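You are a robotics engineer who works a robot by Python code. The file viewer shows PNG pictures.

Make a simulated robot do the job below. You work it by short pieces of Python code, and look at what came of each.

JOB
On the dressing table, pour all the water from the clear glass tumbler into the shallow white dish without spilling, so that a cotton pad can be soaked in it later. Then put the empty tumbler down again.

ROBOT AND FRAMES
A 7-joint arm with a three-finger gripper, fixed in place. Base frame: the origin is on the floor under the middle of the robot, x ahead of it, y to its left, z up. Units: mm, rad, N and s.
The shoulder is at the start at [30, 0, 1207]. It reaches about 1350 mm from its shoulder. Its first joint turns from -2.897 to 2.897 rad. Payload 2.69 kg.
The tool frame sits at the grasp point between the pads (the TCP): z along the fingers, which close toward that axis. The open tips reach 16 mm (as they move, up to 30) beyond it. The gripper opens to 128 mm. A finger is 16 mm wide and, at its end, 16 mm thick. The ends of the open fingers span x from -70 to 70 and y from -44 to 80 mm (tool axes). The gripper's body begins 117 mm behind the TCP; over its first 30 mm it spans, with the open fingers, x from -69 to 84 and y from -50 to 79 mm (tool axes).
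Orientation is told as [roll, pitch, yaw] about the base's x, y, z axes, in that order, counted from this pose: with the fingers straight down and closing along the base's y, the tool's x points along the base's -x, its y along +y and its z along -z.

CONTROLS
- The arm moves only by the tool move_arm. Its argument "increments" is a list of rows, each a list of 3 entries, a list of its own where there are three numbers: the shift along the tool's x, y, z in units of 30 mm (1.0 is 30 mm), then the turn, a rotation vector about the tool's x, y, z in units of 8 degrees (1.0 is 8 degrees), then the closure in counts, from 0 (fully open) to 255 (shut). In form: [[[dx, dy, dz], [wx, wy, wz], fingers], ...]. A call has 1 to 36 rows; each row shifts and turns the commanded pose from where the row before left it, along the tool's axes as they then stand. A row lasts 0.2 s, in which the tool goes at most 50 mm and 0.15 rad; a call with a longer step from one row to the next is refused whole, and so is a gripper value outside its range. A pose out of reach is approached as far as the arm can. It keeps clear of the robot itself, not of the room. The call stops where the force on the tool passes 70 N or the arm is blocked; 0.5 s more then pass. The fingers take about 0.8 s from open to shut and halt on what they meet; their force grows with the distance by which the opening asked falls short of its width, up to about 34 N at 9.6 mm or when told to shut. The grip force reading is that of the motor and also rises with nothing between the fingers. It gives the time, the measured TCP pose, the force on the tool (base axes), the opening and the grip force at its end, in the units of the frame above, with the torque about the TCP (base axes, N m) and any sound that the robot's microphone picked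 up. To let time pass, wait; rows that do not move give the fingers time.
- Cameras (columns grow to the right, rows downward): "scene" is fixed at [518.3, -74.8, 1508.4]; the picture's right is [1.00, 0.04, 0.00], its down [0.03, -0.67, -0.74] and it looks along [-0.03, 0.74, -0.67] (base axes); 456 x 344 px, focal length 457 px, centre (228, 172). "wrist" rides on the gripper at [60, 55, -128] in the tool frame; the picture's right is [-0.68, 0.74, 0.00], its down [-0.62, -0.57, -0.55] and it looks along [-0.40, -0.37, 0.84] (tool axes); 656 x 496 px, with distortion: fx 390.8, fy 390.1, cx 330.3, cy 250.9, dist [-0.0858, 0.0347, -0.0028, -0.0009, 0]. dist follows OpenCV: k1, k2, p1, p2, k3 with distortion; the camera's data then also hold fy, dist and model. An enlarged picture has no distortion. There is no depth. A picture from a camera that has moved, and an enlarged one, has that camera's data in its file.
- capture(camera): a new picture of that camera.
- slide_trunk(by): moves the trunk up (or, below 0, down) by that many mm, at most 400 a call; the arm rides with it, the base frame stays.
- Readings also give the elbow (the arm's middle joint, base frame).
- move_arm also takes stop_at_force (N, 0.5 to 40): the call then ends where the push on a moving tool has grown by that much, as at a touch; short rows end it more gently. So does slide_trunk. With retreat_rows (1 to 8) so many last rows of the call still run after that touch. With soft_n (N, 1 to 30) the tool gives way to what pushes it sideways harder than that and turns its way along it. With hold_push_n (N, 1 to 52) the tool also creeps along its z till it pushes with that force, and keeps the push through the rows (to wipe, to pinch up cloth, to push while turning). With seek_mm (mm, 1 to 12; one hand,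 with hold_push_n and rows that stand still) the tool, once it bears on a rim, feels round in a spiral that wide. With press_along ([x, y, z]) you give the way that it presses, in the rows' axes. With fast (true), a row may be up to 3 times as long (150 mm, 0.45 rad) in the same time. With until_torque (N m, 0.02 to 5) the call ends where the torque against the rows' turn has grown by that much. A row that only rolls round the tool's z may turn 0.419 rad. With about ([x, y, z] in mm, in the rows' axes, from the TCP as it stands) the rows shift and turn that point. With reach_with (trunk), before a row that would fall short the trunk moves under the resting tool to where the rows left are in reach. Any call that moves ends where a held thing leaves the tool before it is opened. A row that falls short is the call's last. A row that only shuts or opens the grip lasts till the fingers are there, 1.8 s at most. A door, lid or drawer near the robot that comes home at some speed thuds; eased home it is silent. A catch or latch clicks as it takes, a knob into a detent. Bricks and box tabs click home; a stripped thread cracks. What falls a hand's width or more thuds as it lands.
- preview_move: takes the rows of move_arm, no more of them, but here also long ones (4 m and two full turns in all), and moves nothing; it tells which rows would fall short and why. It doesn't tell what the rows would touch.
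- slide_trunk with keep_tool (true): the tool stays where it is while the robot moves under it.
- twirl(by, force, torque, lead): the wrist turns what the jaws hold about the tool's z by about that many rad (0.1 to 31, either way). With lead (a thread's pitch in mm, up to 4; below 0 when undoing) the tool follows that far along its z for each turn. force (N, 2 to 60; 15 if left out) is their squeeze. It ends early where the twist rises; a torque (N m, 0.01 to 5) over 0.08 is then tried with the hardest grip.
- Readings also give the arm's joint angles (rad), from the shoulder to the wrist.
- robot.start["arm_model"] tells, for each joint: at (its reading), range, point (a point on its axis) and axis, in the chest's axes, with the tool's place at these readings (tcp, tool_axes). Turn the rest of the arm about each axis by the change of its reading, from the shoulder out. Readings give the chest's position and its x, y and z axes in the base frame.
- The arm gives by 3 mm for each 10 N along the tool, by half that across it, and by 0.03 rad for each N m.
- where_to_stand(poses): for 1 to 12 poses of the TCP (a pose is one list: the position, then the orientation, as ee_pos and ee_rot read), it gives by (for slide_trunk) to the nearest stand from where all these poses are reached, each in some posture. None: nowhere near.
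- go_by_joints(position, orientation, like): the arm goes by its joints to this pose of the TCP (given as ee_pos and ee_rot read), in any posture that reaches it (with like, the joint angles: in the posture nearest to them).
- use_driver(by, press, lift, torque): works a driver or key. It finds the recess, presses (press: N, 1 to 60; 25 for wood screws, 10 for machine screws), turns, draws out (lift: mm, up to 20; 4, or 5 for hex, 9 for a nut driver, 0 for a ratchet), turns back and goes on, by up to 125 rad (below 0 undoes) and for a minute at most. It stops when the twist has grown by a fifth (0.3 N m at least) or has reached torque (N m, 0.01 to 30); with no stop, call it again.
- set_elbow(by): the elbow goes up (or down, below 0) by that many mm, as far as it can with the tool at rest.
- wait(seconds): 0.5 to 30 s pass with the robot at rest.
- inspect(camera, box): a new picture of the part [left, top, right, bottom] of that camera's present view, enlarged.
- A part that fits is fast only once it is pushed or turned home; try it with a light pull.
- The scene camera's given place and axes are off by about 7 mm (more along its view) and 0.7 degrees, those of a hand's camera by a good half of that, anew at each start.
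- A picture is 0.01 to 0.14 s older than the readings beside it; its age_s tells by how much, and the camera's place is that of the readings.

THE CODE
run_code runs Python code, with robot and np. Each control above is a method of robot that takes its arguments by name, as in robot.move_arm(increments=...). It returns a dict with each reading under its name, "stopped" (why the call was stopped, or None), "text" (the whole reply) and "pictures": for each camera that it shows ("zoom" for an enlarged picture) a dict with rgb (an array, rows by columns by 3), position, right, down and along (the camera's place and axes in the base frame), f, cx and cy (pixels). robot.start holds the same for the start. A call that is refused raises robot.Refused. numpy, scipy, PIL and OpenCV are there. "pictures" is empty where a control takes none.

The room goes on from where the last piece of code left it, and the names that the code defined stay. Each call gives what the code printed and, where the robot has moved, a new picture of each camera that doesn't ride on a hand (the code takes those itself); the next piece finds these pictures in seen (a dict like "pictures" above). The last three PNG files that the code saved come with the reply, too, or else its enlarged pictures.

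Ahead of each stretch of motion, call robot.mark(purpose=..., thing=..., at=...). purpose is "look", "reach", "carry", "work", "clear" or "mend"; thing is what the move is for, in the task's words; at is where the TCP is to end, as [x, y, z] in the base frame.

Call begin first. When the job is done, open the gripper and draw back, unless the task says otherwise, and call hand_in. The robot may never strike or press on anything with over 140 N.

Request:
begin()

```text
The code runs in /workdir/runs/start0.
time_s: 0.0
ee_pos: [178.3, 604.0, 1122.4]
ee_rot: [0.001, 0.0, 0.0]
contact_force: [-0.1, 0.0, -0.6]
wrist_torque: [-0.02, 0.0, -0.01]
finger_gap: 128.0
grasp_force: 0.0
joint angles: [-1.33, 0.007, 0.597, 1.637, 0.0, 0.901, 1.33]
elbow: [75.8, 187.5, 1681.4]
trunk travel left (down, up): [-154.0, 196.0]
chest position: [0.1, -0.5, 1207.8]
chest axes: [[1.0, 0.0, 0.0], [0.0, 1.0, -0.0001], [0.0, 0.0001, 1.0]]
at 0 s; pictures: scene
```

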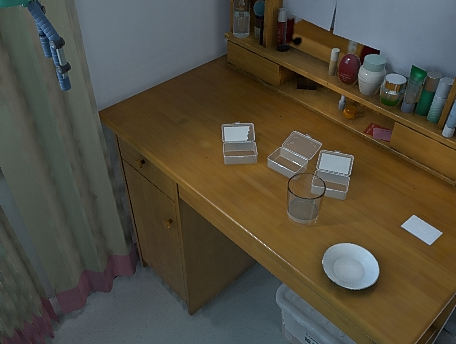

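```python
from PIL import Image
s=robot.start
print(s.keys())
print(s['text'])
print(s['arm_model'])
p=s['pictures']['scene']
print({k:v for k,v in p.items() if k!='rgb'})
Image.fromarray(p['rgb']).resize((1368,1032),Image.LANCZOS).save('a.png')
z=robot.inspect(camera='scene',box=[265,155,395,300])
pz=z['pictures']['zoom']; print({k:v for k,v in pz.items() if k!='rgb'}, pz['rgb'].shape)
Image.fromarray(pz['rgb']).save('b.png')
w=robot.capture(camera='wrist')
pw=w['pictures']['wrist']; print({k:v for k,v in pw.items() if k!='rgb'})
Image.fromarray(pw['rgb']).save('c.png')
```

```text
dict_keys(['stopped', 'text', 'time_s', 'ee_pos', 'ee_rot', 'contact_force', 'wrist_torque', 'finger_gap', 'grasp_force', 'joint angles', 'elbow', 'trunk travel left (down, up)', 'chest position', 'chest axes', 'pictures', 'arm_model'])
time_s: 0.0
ee_pos: [178.3, 604.0, 1122.4]
ee_rot: [0.001, 0.0, 0.0]
contact_force: [-0.1, 0.0, -0.6]
wrist_torque: [-0.02, 0.0, -0.01]
finger_gap: 128.0
grasp_force: 0.0
joint angles: [-1.33, 0.007, 0.597, 1.637, 0.0, 0.901, 1.33]
elbow: [75.8, 187.5, 1681.4]
trunk travel left (down, up): [-154.0, 196.0]
chest position: [0.1, -0.5, 1207.8]
chest axes: [[1.0, 0.0, 0.0], [0.0, 1.0, -0.0001], [0.0, 0.0001, 1.0]]
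{'at': [-1.33081, 0.00611, 0.59743, 1.63642, 0.0, 0.90146, 1.33064], 'range': [[-2.86234, 2.86234], [-1.46608, 2.05949], [-0.45379, 1.65806], [0.03491, 2.56563], [-2.86234, 2.86234], [-2.00713, 2.00713], [-3.00197, 3.00197]], 'point': [[30.0, -0.1, -177.7], [30.0, -0.1, 0.3], [30.4, 1.5, 275.9], [76.4, 189.4, 477.2], [113.4, 340.6, 411.5], [177.9, 604.2, 196.9], [177.9, 604.2, 126.9]], 'axis': [[0.0, 0.0001, -1.0], [-0.9713, 0.2377, 0.0], [-0.9713, 0.2377, 0.0], [-0.9713, 0.2377, 0.0], [0.1865, 0.7619, -0.6203], [-0.9713, 0.2377, 0.0], [0.0, 0.0002, -1.0]], 'slides': [False, False, False, False, False, False, False], 'tcp': [177.9, 604.2, -83.1], 'tool_axes': [[-1.0, -0.0001, 0.0], [-0.0001, 1.0, 0.0002], [0.0, 0.0002, -1.0]]}
{'position': array([ 518.3,  -74.8, 1508.4]), 'right': array([0.999 , 0.0438, 0.    ]), 'down': array([ 0.0295, -0.673 , -0.7391]), 'along': array([-0.0324,  0.7384, -0.6736]), 'f': 457.4, 'cx': 228.0, 'cy': 172.0, 'age_s': 0.026}
{'position': array([ 518.3,  -74.8, 1508.4]), 'right': array([0.999 , 0.0438, 0.    ]), 'down': array([ 0.0295, -0.673 , -0.7391]), 'along': array([-0.0324,  0.7384, -0.6736]), 'f': 1085.1, 'cx': -14.0, 'cy': 40.3, 'age_s': 0.026} (344, 456, 3)
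{'position': array([ 119.2,  658.3, 1253.3]), 'right': array([0.6768, 0.7362, 0.0018]), 'down': array([ 0.6148, -0.5666,  0.5486]), 'along': array([ 0.4049, -0.3702, -0.8361]), 'f': 390.8, 'cx': 330.3, 'cy': 250.9, 'fy': 390.1, 'dist': array([-0.0858,  0.0347, -0.0028, -0.0009,  0.    ]), 'model': 'radial', 'age_s': 0.04}
at 0 s; pictures: a.png, b.png, c.png
```

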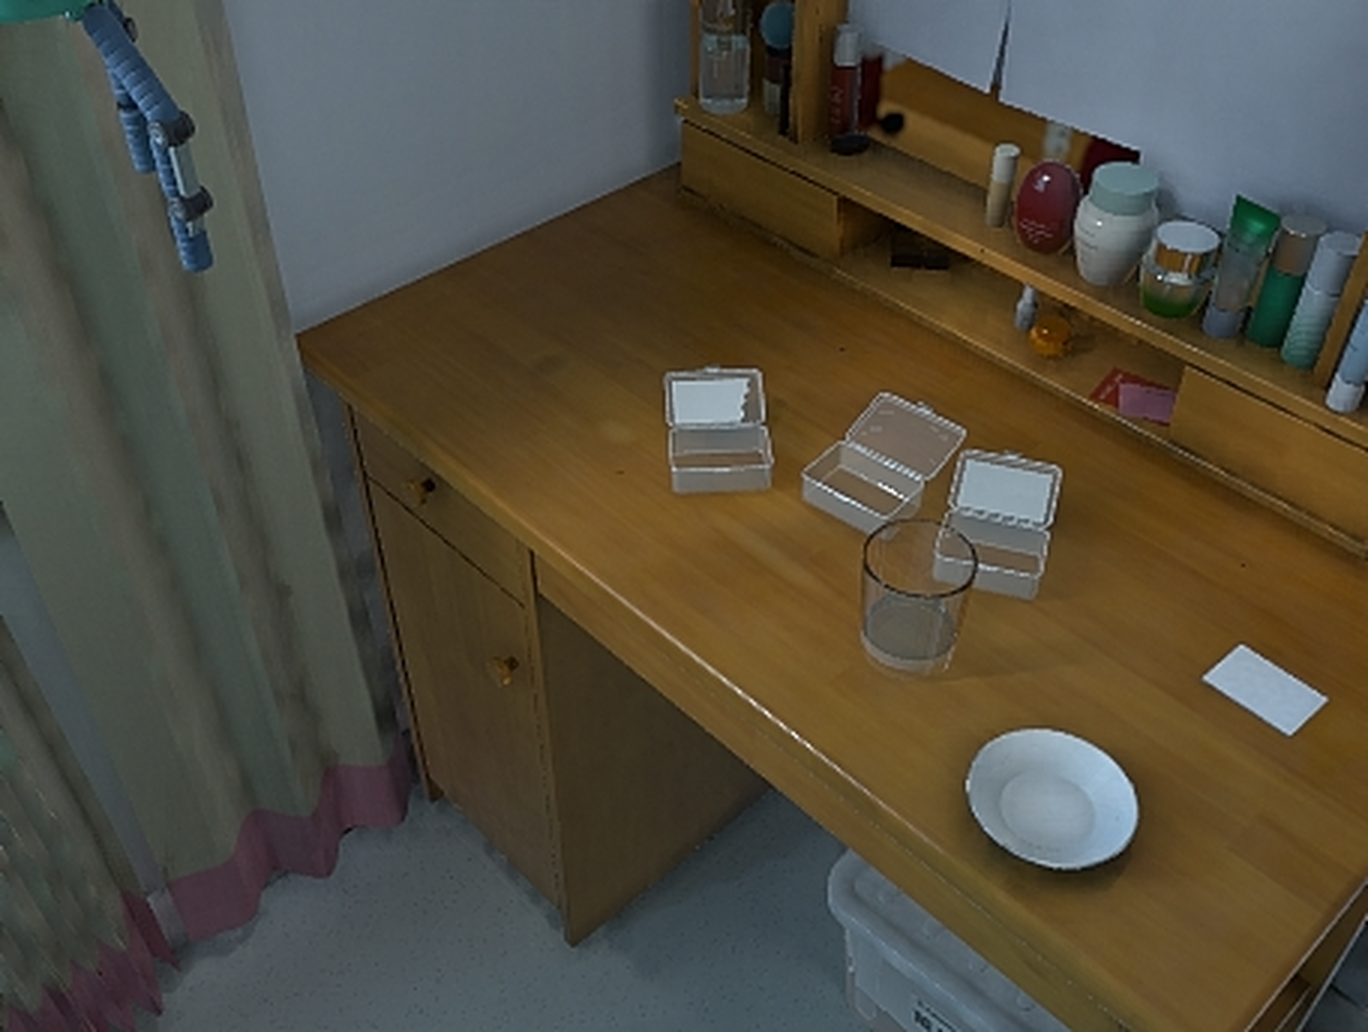

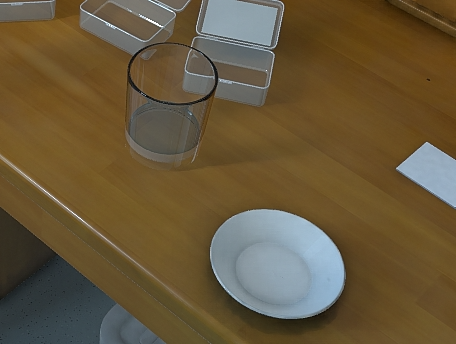

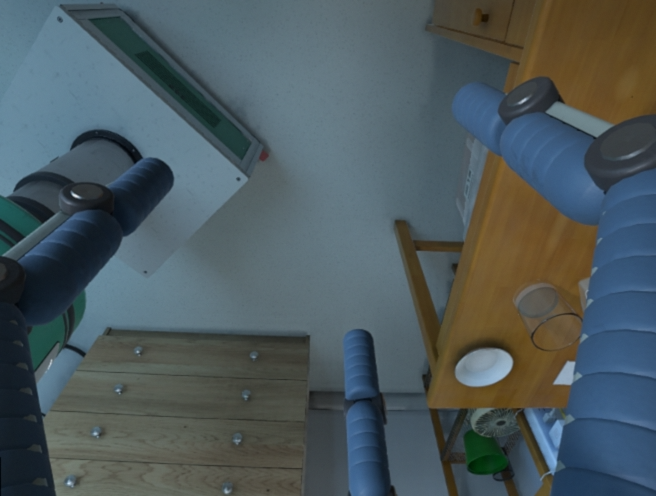

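```python
import cv2
def zoom(cam,box,name=None,up=2):
    z=robot.inspect(camera=cam,box=box)['pictures']['zoom']
    if name:
        im=Image.fromarray(z['rgb']); im.resize((im.width*up,im.height*up),Image.BICUBIC).save(name)
    print({k:v for k,v in z.items() if k!='rgb'}, z['rgb'].shape)
    return z
zs_g=zoom('scene',[266,168,346,228],'a.png')
zw_g=zoom('wrist',[495,275,605,358],'b.png')
zw_d=zoom('wrist',[430,325,540,408],'c.png')
```

```text
{'position': array([ 518.3,  -74.8, 1508.4]), 'right': array([0.999 , 0.0438, 0.    ]), 'down': array([ 0.0295, -0.673 , -0.7391]), 'along': array([-0.0324,  0.7384, -0.6736]), 'f': 2607.1, 'cx': -216.6, 'cy': 23.8, 'age_s': 0.026} (344, 456, 3)
{'position': array([ 119.2,  658.3, 1253.3]), 'right': array([0.6768, 0.7362, 0.0018]), 'down': array([ 0.6148, -0.5666,  0.5486]), 'along': array([ 0.4049, -0.3702, -0.8361]), 'f': 2139.1, 'cx': -916.7, 'cy': -125.7, 'age_s': 0.04} (502, 656, 3)
{'position': array([ 119.2,  658.3, 1253.3]), 'right': array([0.6768, 0.7362, 0.0018]), 'down': array([ 0.6148, -0.5666,  0.5486]), 'along': array([ 0.4049, -0.3702, -0.8361]), 'f': 2189.1, 'cx': -564.6, 'cy': -418.9, 'age_s': 0.04} (502, 656, 3)
at 0 s; pictures: a.png, b.png, c.png
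```

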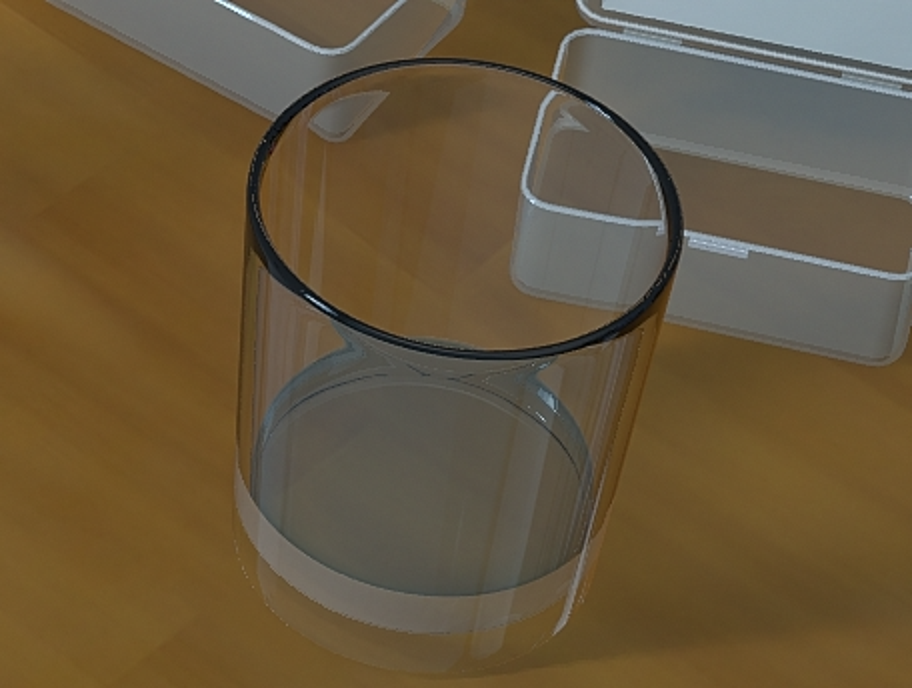

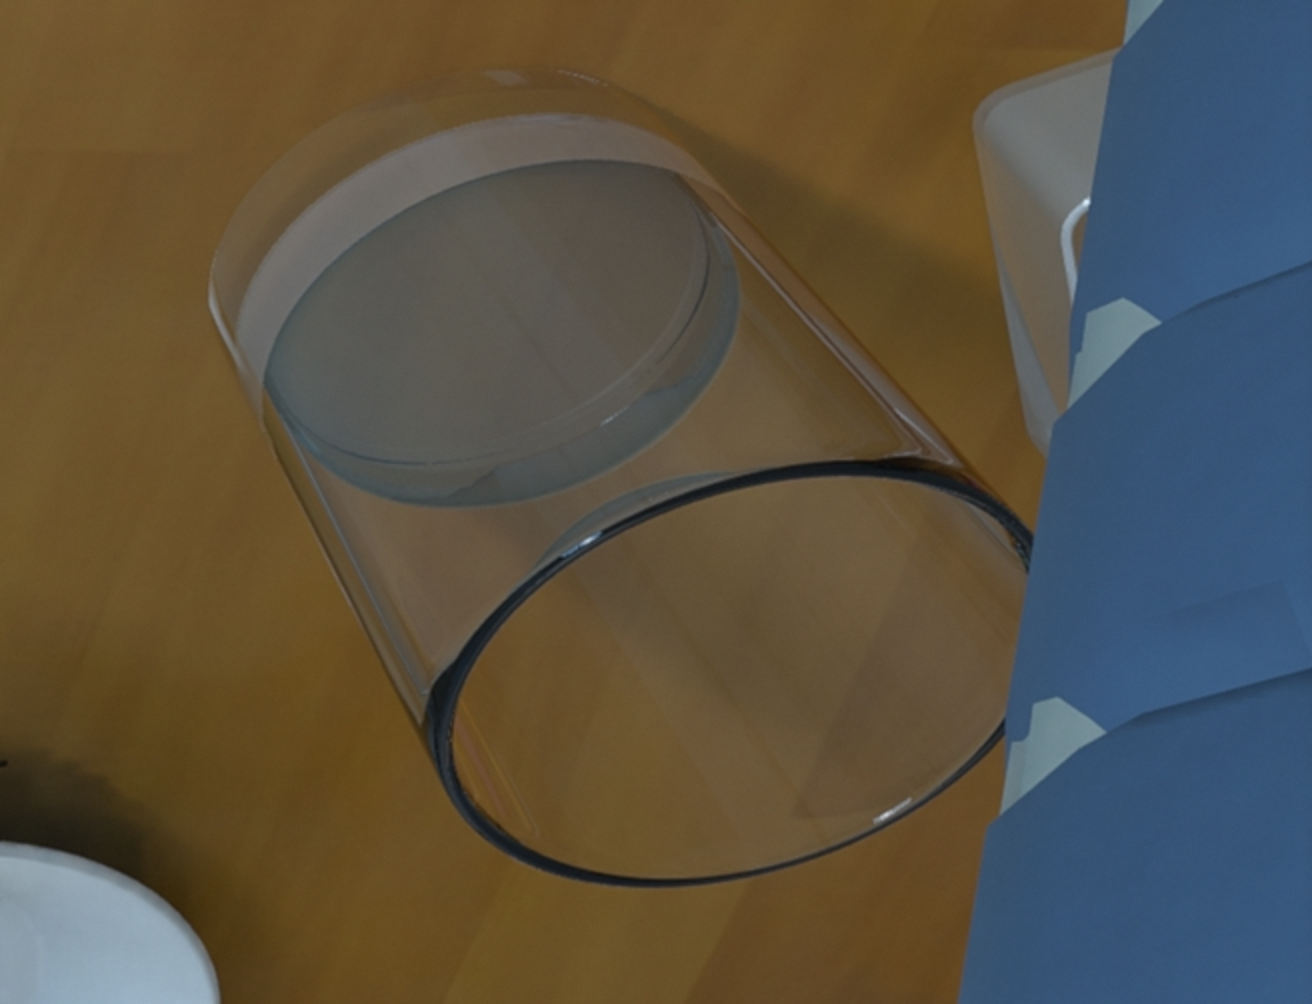

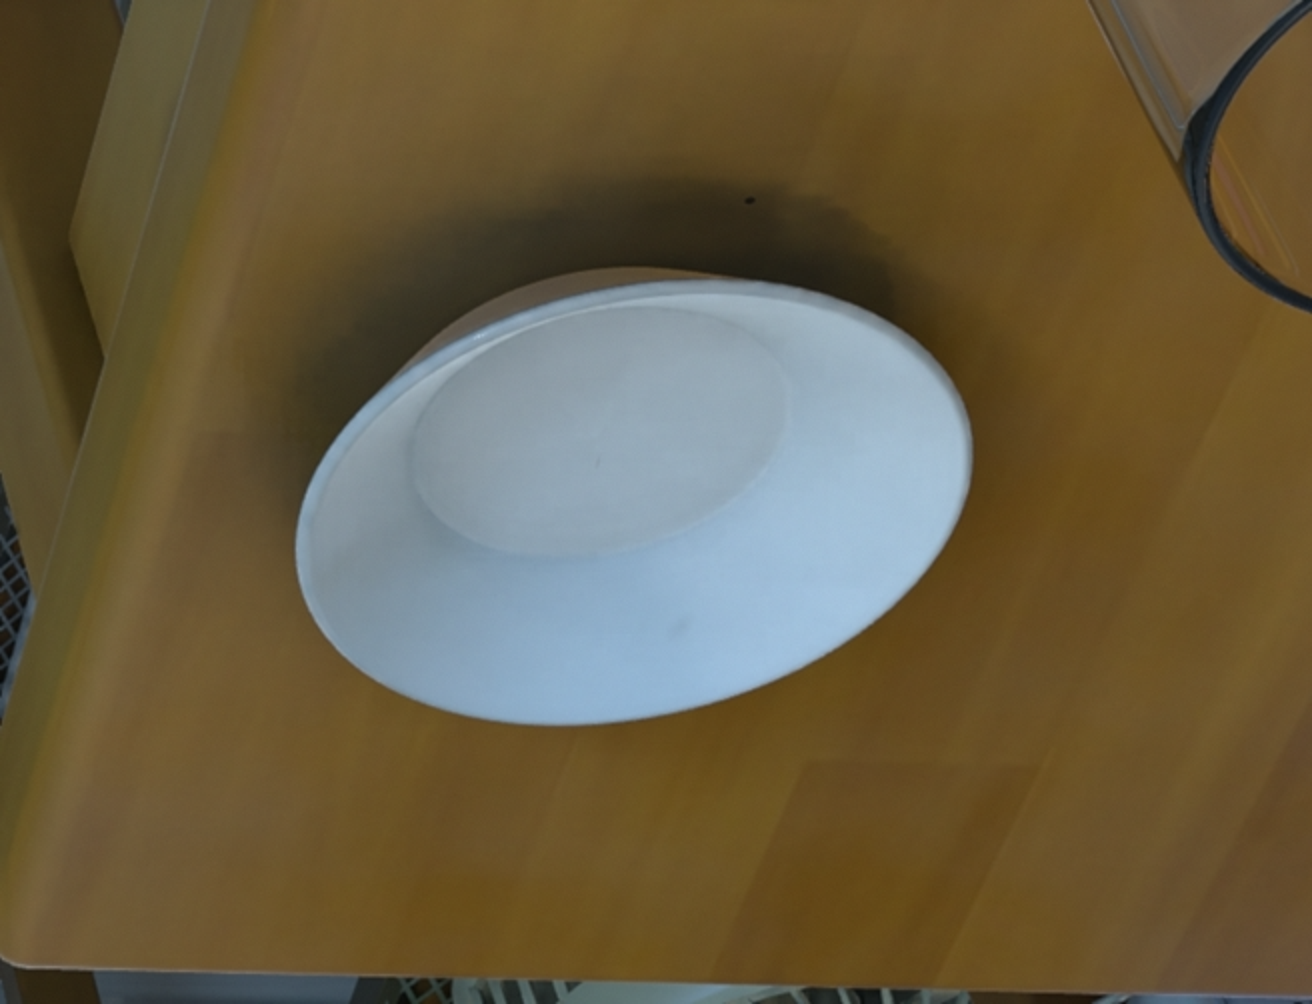

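```python
zs_d=zoom('scene',[311,236,391,296],'a.png')
def ray(c,u,v):
    if 'dist' in c and c.get('dist') is not None:
        K=np.array([[c['f'],0,c['cx']],[0,c['fy'],c['cy']],[0,0,1]])
        x,y=cv2.undistortPoints(np.array([[[u,v]]],float),K,np.array(c['dist'],float))[0,0]
    else:
        x=(u-c['cx'])/c['f']; y=(v-c['cy'])/c['f']
    d=np.array(c['along'])+x*np.array(c['right'])+y*np.array(c['down'])
    return np.array(c['position'],float), d/np.linalg.norm(d)
def onz(c,u,v,z):
    o,d=ray(c,u,v); return o+d*(z-o[2])/d[2]
def proj(c,P):
    P=np.atleast_2d(P)-np.array(c['position'])
    X=P@np.array(c['right']);Y=P@np.array(c['down']);Z=P@np.array(c['along'])
    x=X/Z;y=Y/Z
    if 'dist' in c and c.get('dist') is not None:
        k1,k2,p1,p2,k3=c['dist']; r2=x*x+y*y; k=1+k1*r2+k2*r2**2+k3*r2**3
        x,y=x*k+2*p1*x*y+p2*(r2+2*x*x), y*k+p1*(r2+2*y*y)+2*p2*x*y
        return np.stack([c['f']*x+c['cx'],c['fy']*y+c['cy']],1)
    return np.stack([c['f']*x+c['cx'],c['f']*y+c['cy']],1)
def tri(obs):
    A=np.zeros((3,3));b=np.zeros(3);rs=[]
    for c,u,v in obs:
        o,d=ray(c,u,v);M=np.eye(3)-np.outer(d,d);A+=M;b+=M@o;rs.append((o,M))
    P=np.linalg.solve(A,b)
    return P,[float(np.linalg.norm(M@(P-o))) for o,M in rs]
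```

```text
{'position': array([ 518.3,  -74.8, 1508.4]), 'right': array([0.999 , 0.0438, 0.    ]), 'down': array([ 0.0295, -0.673 , -0.7391]), 'along': array([-0.0324,  0.7384, -0.6736]), 'f': 2607.1, 'cx': -473.1, 'cy': -363.8, 'age_s': 0.026} (344, 456, 3)
at 0 s; pictures: a.png
```

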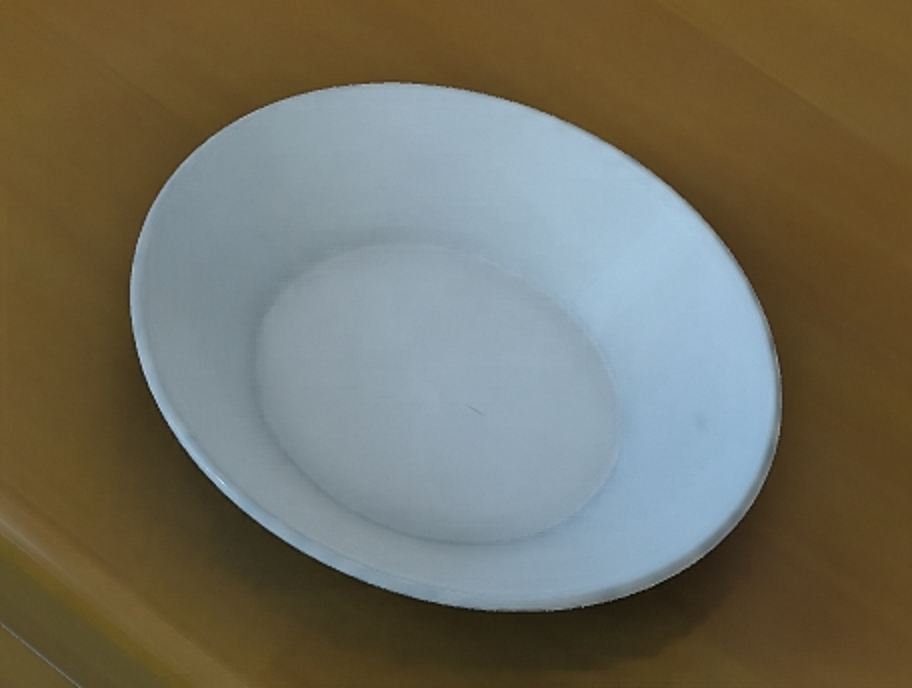

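```python
from scipy.optimize import least_squares
def fitc(obs,x0,up=2):
    def res(x):
        r=[]
        for c,pts in obs:
            for u,v in pts:
                P=onz(c,(u+.5)/up-.5,(v+.5)/up-.5,x[2]); r.append(np.hypot(P[0]-x[0],P[1]-x[1])-x[3])
        return np.array(r)
    o=least_squares(res,x0); return o.x.round(1), np.abs(o.fun).max().round(1)
def fitz(c,pts,z,up=2):
    P=np.array([onz(c,(u+.5)/up-.5,(v+.5)/up-.5,z)[:2] for u,v in pts])
    o=least_squares(lambda x:np.hypot(P[:,0]-x[0],P[:,1]-x[1])-x[2],[*P.mean(0),30]);return o.x.round(1),np.abs(o.fun).max().round(1)
d_s=[(130,295),(160,190),(250,113),(385,82),(520,102),(650,170),(745,275),(782,405),(750,510),(650,587),(520,612),(380,587),(250,520),(165,415)]
d_w=[(296,550),(330,447),(420,362),(550,302),(700,279),(850,305),(945,370),(973,455),(940,560),(850,640),(700,705),(560,726),(420,702),(325,635)]
df_s=[(255,355),(290,280),(400,243),(520,277),(600,355),(620,430),(580,510),(480,543),(370,520),(290,450)]
df_w=[(412,460),(450,380),(550,322),(660,306),(760,340),(792,405),(750,485),(650,543),(550,557),(450,527)]
g_s=[(247,195),(275,120),(350,72),(440,58),(550,78),(640,135),(684,230),(660,300),(590,346),(500,361),(400,346),(310,305),(260,250)]
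g_w=[(425,735),(460,650),(540,570),(650,507),(820,461),(950,470),(1020,520),(1000,742),(900,820),(780,868),(650,887),(530,865),(455,808)]
wa_s=[(251,480),(275,400),(340,350),(560,400),(595,490),(560,570),(460,596),(350,577),(280,535)]
wa_w=[(265,380),(310,285),(420,205),(590,160),(680,175),(738,290),(700,390),(600,470),(460,507),(340,480)]
for n,a,b,ca,cb in [('dish rim',d_s,d_w,zs_d,zw_d),('dish floor',df_s,df_w,zs_d,zw_d),('glass rim',g_s,g_w,zs_g,zw_g),('water',wa_s,wa_w,zs_g,zw_g)]:
    x,e=fitc([(ca,a),(cb,b)],[700,500,800,50]); print(n,x,e)
    for dz in (-20,0,20): print('   ',x[2]+dz,fitz(ca,a,x[2]+dz),fitz(cb,b,x[2]+dz))
print('mark',tri([(zs_d,700/2,424/2),(zw_d,680/2,628/2)]),tri([(zs_d,476/2,410/2),(zw_d,598/2,461/2)]))
gb_s=[(233,530),(255,590),(320,645),(430,676),(520,660),(580,610)]
gb_w=[(210,290),(235,210),(320,130),(420,83),(520,67),(610,85)]
for z in (740,750,760,770): print(z,fitz(zs_g,gb_s,z),fitz(zw_g,gb_w,z))
```

```text
dish rim [738.  475.4 774.   54.9] 6.3
    754.0 (array([739.4, 486.3,  56.2]), np.float64(0.6)) (array([768.3, 471.9,  57. ]), np.float64(0.6))
    774.0 (array([733.6, 471.4,  54.7]), np.float64(0.5)) (array([742.3, 479.4,  54.7]), np.float64(0.6))
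    794.0 (array([727.7, 456.6,  53.3]), np.float64(0.5)) (array([716.3, 486.8,  52.4]), np.float64(0.5))
dish floor [737.8 475.6 758.3  31.3] 6.4
    738.3 (array([739.3, 486.1,  31.8]), np.float64(0.8)) (array([767.4, 472.5,  32.2]), np.float64(0.3))
    758.3 (array([733.6, 471.5,  31. ]), np.float64(0.8)) (array([742.2, 479.7,  31. ]), np.float64(0.3))
    778.3 (array([727.8, 457. ,  30.2]), np.float64(0.8)) (array([717. , 486.9,  29.7]), np.float64(0.3))
glass rim [657.5 623.9 842.8  40.1] 7.1
    822.8 (array([656.6, 640.1,  41.2]), np.float64(0.5)) (array([688.9, 627.9,  41.9]), np.float64(1.2))
    842.8 (array([652.6, 619.2,  40. ]), np.float64(0.5)) (array([662.4, 629.4,  40. ]), np.float64(1.1))
    862.8 (array([648.6, 598.4,  38.8]), np.float64(0.5)) (array([636. , 630.8,  38. ]), np.float64(1.1))
water [657.8 624.6 773.5  34.7] 8.4
    753.5 (array([656.4, 637.2,  34.4]), np.float64(1.1)) (array([685. , 628.2,  34.9]), np.float64(1.2))
    773.5 (array([652.8, 618.3,  33.5]), np.float64(1.1)) (array([662.3, 629.4,  33.5]), np.float64(1.1))
    793.5 (array([649.1, 599.5,  32.6]), np.float64(1.1)) (array([639.7, 630.6,  32.1]), np.float64(1.1))
mark (array([779.01190772, 465.51436142, 765.58131952]), [4.665572354149807, 4.66557235415016]) (array([744.13159659, 473.5434532 , 756.20577164]), [4.769229828372003, 4.7692298283719365])
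740 (array([655.5, 630.8,  35.7]), np.float64(0.3)) (array([677.2, 628.8,  36. ]), np.float64(0.3))
750 (array([653.7, 621.6,  35.3]), np.float64(0.3)) (array([666.3, 629.4,  35.3]), np.float64(0.3))
760 (array([652. , 612.4,  34.8]), np.float64(0.3)) (array([655.5, 629.9,  34.6]), np.float64(0.3))
770 (array([650.2, 603.2,  34.3]), np.float64(0.3)) (array([644.6, 630.5,  33.9]), np.float64(0.3))
at 0 s; pictures: none, as the robot has not moved
```

```python
from scipy.spatial.transform import Rotation as Rot
R0=np.diag([-1.,1,-1])
def Rof(rpy): return Rot.from_euler('xyz',rpy).as_matrix()@R0
def rpyof(R): return Rot.from_matrix(R@R0.T).as_euler('xyz')
ps=robot.start['pictures']['scene']
for n,(u,v,z) in dict(cornerL=(298,335,750),edge1=(600,590,750),edge2=(830,765,750),edgeR1=(1368,870,750),edgeR2=(1240,1020,750),boxFL=(935,580,750),boxFR=(1035,600,750),box2=(880,540,750),box2R=(920,510,750),pad=(1265,690,750),back1=(680,200,750),back2=(1368,560,750)).items():
    print(n,onz(ps,u/3,v/3,z).round(0))
for n,(u,v) in dict(corner=(428,408),e1=(470,240),e2=(500,130),r=(560,408)).items(): print(n,onz(pw,u,v,750).round(0))
Rt=Rof(s['ee_rot']);Pt=np.array(s['ee_pos'])
def infinger(u,v,ang):
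    o,d=ray(pw,u,v); o=Rt.T@(o-Pt); d=Rt.T@d
    e=np.array([np.cos(ang),np.sin(ang),0]); n=np.array([-e[1],e[0],0])
    P=o-d*(o@n)/(d@n); return round(P@e,1),round(P[2],1)
print([infinger(u,v,np.pi/2) for u,v in [(455,97),(470,105),(505,130),(540,150),(600,190),(650,215)]])
print([infinger(u,v,-np.pi/6) for u,v in [(168,163),(152,178),(110,215),(80,245),(30,300),(0,330)]])
zf=zoom('scene',[0,0,130,98],'a.png')
zb=zoom('scene',[260,120,370,203],'b.png')
```

```text
cornerL [101. 998. 750.]
edge1 [421. 669. 750.]
edge2 [593. 508. 750.]
edgeR1 [934. 440. 750.]
edgeR2 [826. 334. 750.]
boxFL [681. 691. 750.]
boxFR [756. 673. 750.]
box2 [641. 735. 750.]
box2R [676. 772. 750.]
pad [908. 589. 750.]
back1 [ 455. 1271.  750.]
back2 [1026.  729.  750.]
corner [805. 315. 750.]
e1 [493. 606. 750.]
e2 [374. 726. 750.]
r [1018.  527.  750.]
[(np.float64(69.4), np.float64(34.0)), (np.float64(70.4), np.float64(16.9)), (np.float64(70.9), np.float64(-16.2)), (np.float64(72.2), np.float64(-36.7)), (np.float64(72.9), np.float64(-61.9)), (np.float64(74.4), np.float64(-74.4))]
[(np.float64(72.2), np.float64(26.8)), (np.float64(72.7), np.float64(10.1)), (np.float64(74.4), np.float64(-21.4)), (np.float64(74.5), np.float64(-39.6)), (np.float64(73.8), np.float64(-63.5)), (np.float64(74.0), np.float64(-73.5))]
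{'position': array([ 518.3,  -74.8, 1508.4]), 'right': array([0.999 , 0.0438, 0.    ]), 'down': array([ 0.0295, -0.673 , -0.7391]), 'along': array([-0.0324,  0.7384, -0.6736]), 'f': 1604.4, 'cx': 799.8, 'cy': 603.3, 'age_s': 0.026} (344, 456, 3)
{'position': array([ 518.3,  -74.8, 1508.4]), 'right': array([0.999 , 0.0438, 0.    ]), 'down': array([ 0.0295, -0.673 , -0.7391]), 'along': array([-0.0324,  0.7384, -0.6736]), 'f': 1895.7, 'cx': -132.6, 'cy': 215.5, 'age_s': 0.026} (344, 456, 3)
at 0 s; pictures: a.png, b.png
```

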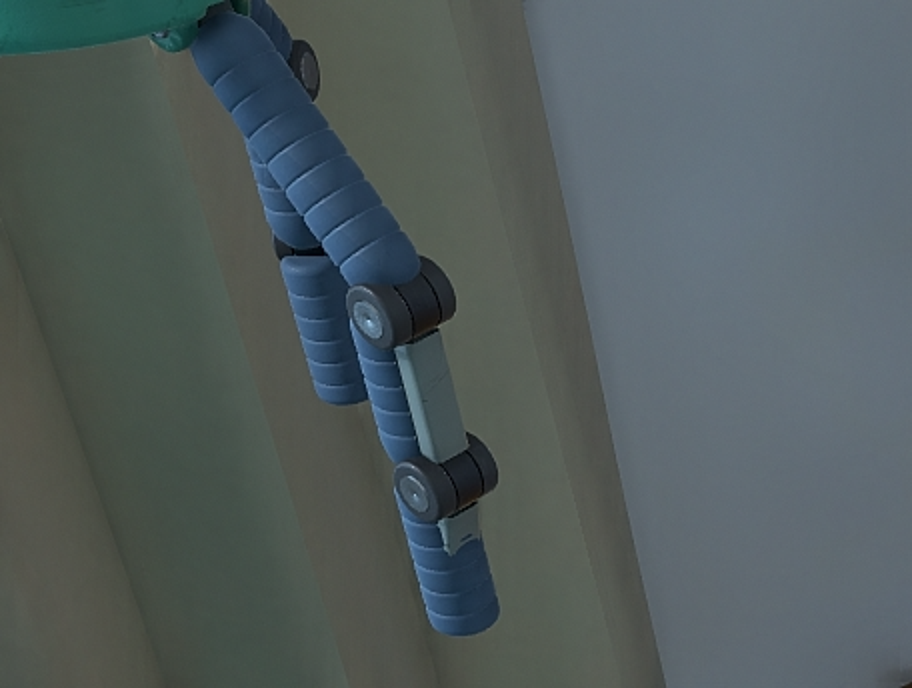

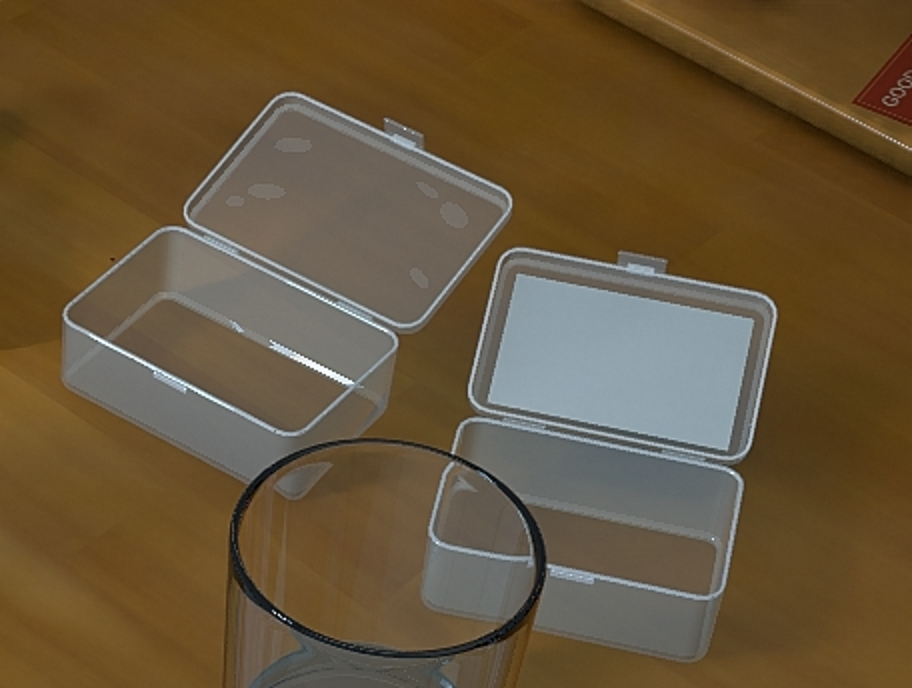

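```python
def rows_from(P,R,poses):
    rows=[]
    for P2,R2,g in poses:
        d=R.T@(np.array(P2)-P)/30; w=Rot.from_matrix(R.T@R2).as_rotvec()/np.radians(8)
        rows.append([d.round(5).tolist(),w.round(5).tolist(),float(g)]); P,R=np.array(P2,float),R2
    return rows
def pourpose(lip,th,Rg,lip_t):
    R=Rg@Rot.from_rotvec([-np.radians(th),0,0]).as_matrix()
    return np.array(lip)-R@lip_t,R
for az in (35,42):
    Rg=Rof([0,0,np.radians(az-90)]); e=np.array([np.cos(np.radians(az)),np.sin(np.radians(az)),0])
    lip_t=np.array([0,-40,-24.]); D=np.array([738,475,800.])
    poses=[((658,625,900),Rg,20),((658,625,818),Rg,20),((658,625,880),Rg,110)]
    for th in (30,55,70,80,90,100,110):
        P,R=pourpose(D+12*e+[0,0,max(0,(70-th)*1.5)],th,Rg,lip_t); poses.append((P,R,110))
        if az==42: print(th,P.round(0),R[:,2].round(2),R[:,1].round(2))
    r=robot.preview_move(increments=rows_from(Pt,Rt,poses)); print(az,r['text'])
```

```text
35 every row is in reach
30 [782. 514. 859.] [ 0.37  0.33 -0.87] [0.64 0.58 0.5 ]
55 [779. 512. 842.] [ 0.61  0.55 -0.57] [0.43 0.38 0.82]
70 [774. 507. 829.] [ 0.7   0.63 -0.34] [0.25 0.23 0.94]
80 [770. 503. 835.] [ 0.73  0.66 -0.17] [0.13 0.12 0.98]
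90 [765. 499. 840.] [ 0.74  0.67 -0.  ] [0. 0. 1.]
100 [759. 494. 844.] [0.73 0.66 0.17] [-0.13 -0.12  0.98]
110 [754. 489. 846.] [0.7  0.63 0.34] [-0.25 -0.23  0.94]
42 would fall short: row 8, 9, 10 (row 8: joint 3, 5 at its end (1 is at the shoulder); short by 4.0 mm and 0.087 rad; another posture of the arm reaches the last pose; with reach_with the robot looks for a place from which the rows are in reach)
at 0 s; pictures: scene
```

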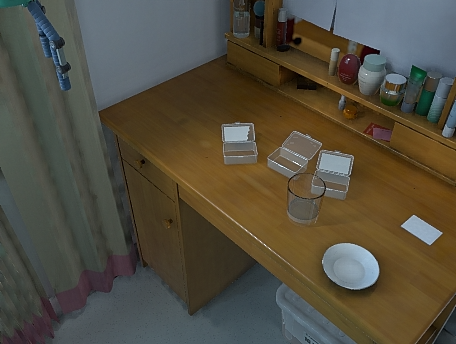

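```python
def azof(P): return np.arctan2(P[1]+0.5,P[0]-30.1)
def Rdown(az): return Rof([0,0,az-np.pi/2])
def ss(t): t=np.clip(t,0,1); return t*t*(3-2*t)
def bez(pts,t):
    pts=[np.array(p,float) for p in pts]
    while len(pts)>1: pts=[a*(1-t)+b*t for a,b in zip(pts[:-1],pts[1:])]
    return pts[0]
def slerp(Ra,Rb,t): return Ra@Rot.from_rotvec(t*Rot.from_matrix(Ra.T@Rb).as_rotvec()).as_matrix()
G=np.array([658,625,905.]); Rg=Rdown(azof(G))
N=19
poses=[(bez([Pt,[620,623,1060],G],ss(i/N)),slerp(Rt,Rg,ss(i/N)),round(24*ss(i/N))) for i in range(1,N+1)]
rows=rows_from(Pt,Rt,poses)
print(max(np.linalg.norm(r[0])*30 for r in rows))
pv=robot.preview_move(increments=rows)['text']; print(pv)
if 'every row' in pv:
    robot.mark(purpose='reach',thing='clear glass tumbler',at=[658,625,818])
    r=robot.move_arm(increments=rows); print(r['text'])
    Pc,Rc=poses[-1][0],poses[-1][1]
    w1=robot.capture(camera='wrist'); pw1=w1['pictures']['wrist']; r1=r
    Image.fromarray(pw1['rgb']).resize((1312,992),Image.BICUBIC).save('a.png')
```

```text
48.80262875962728
every row is in reach
time_s: 4.2
ee_pos: [657.8, 626.2, 905.9]
ee_rot: [0.0, 0.004, -0.789]
contact_force: [-0.3, 0.8, -0.2]
wrist_torque: [-0.01, -0.04, -0.04]
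finger_gap: 114.8
grasp_force: 0.0
joint angles: [-0.782, 0.733, 0.485, 1.019, 0.003, 0.904, 1.569]
elbow: [353.9, 322.4, 1464.0]
joints allow a turn about the tool's z of: [1.396, -4.538]
trunk travel left (down, up): [-154.0, 196.0]
chest position: [0.2, -0.5, 1207.8]
chest axes: [[1.0, 0.0, -0.0001], [0.0, 1.0, -0.0001], [0.0001, 0.0001, 1.0]]
at 4 s; pictures: scene, a.png
```

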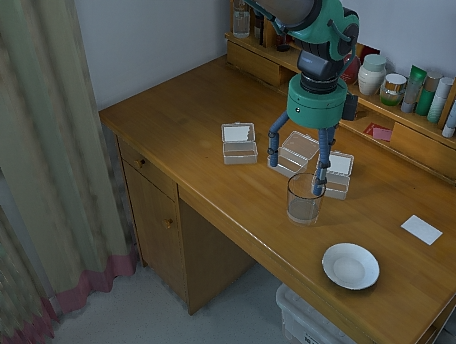

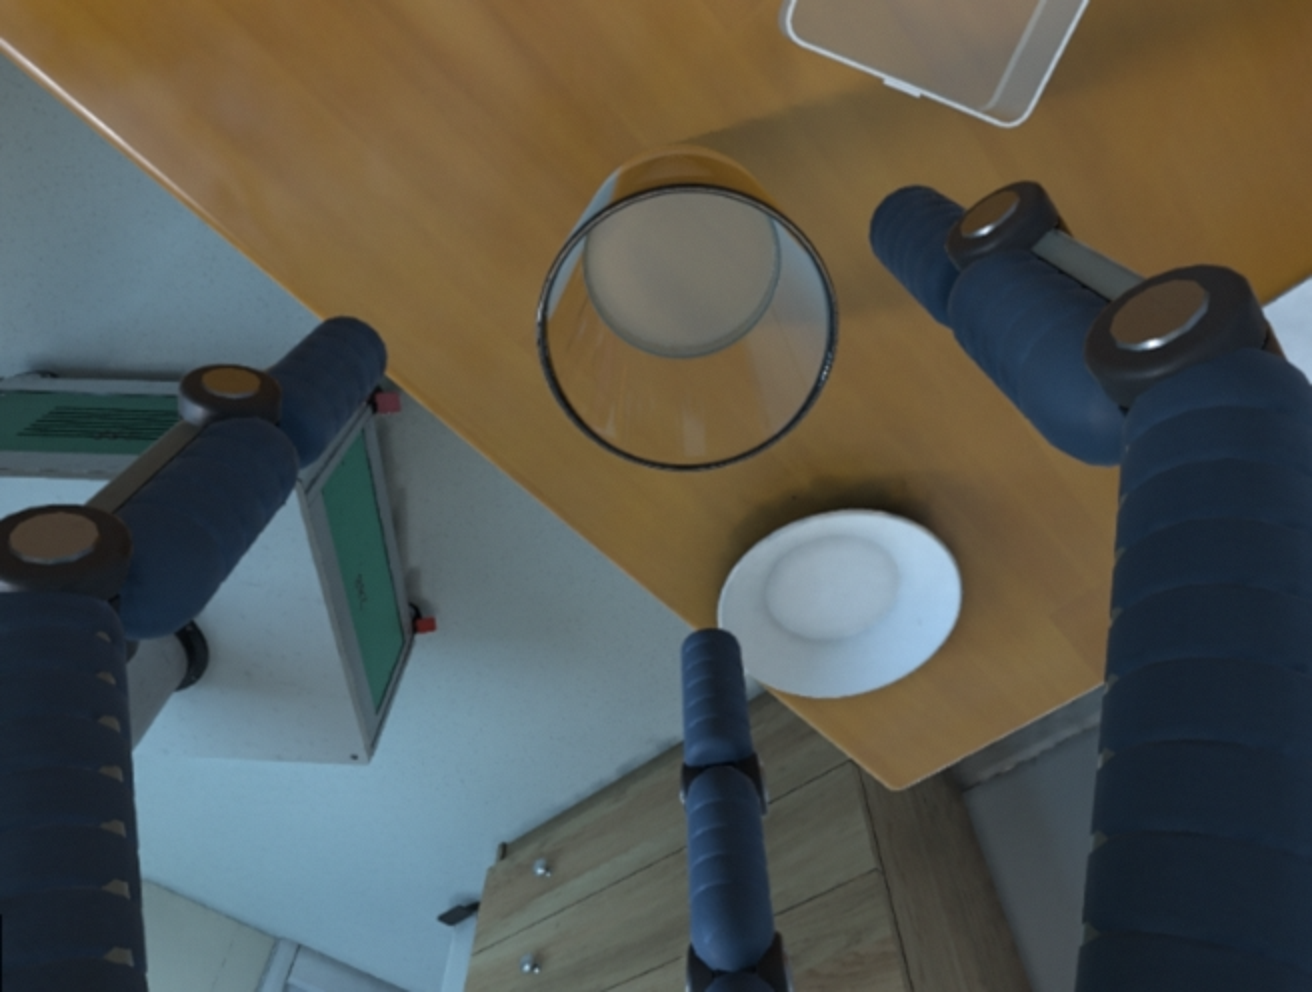

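```python
z1g=zoom('wrist',[225,62,465,243],'a.png')
z1d=zoom('wrist',[340,240,500,361],'b.png')
z1s=zoom('scene',[240,105,380,211],'c.png',3)
```

```text
{'position': array([ 656.4,  705.4, 1034.1]), 'right': array([ 0.9992,  0.039 , -0.0023]), 'down': array([ 0.0339, -0.837 ,  0.5462]), 'along': array([ 0.0194, -0.5459, -0.8377]), 'f': 1043.5, 'cx': 286.6, 'cy': 519.8, 'age_s': 0.037} (502, 656, 3)
{'position': array([ 656.4,  705.4, 1034.1]), 'right': array([ 0.9992,  0.039 , -0.0023]), 'down': array([ 0.0339, -0.837 ,  0.5462]), 'along': array([ 0.0194, -0.5459, -0.8377]), 'f': 1560.3, 'cx': -38.7, 'cy': 46.3, 'age_s': 0.037} (502, 656, 3)
{'position': array([ 518.3,  -74.8, 1508.4]), 'right': array([0.999 , 0.0438, 0.    ]), 'down': array([ 0.0295, -0.673 , -0.7391]), 'along': array([-0.0324,  0.7384, -0.6736]), 'f': 1484.4, 'cx': -38.1, 'cy': 217.4, 'age_s': 0.024} (344, 456, 3)
at 4 s; pictures: a.png, b.png, c.png
```

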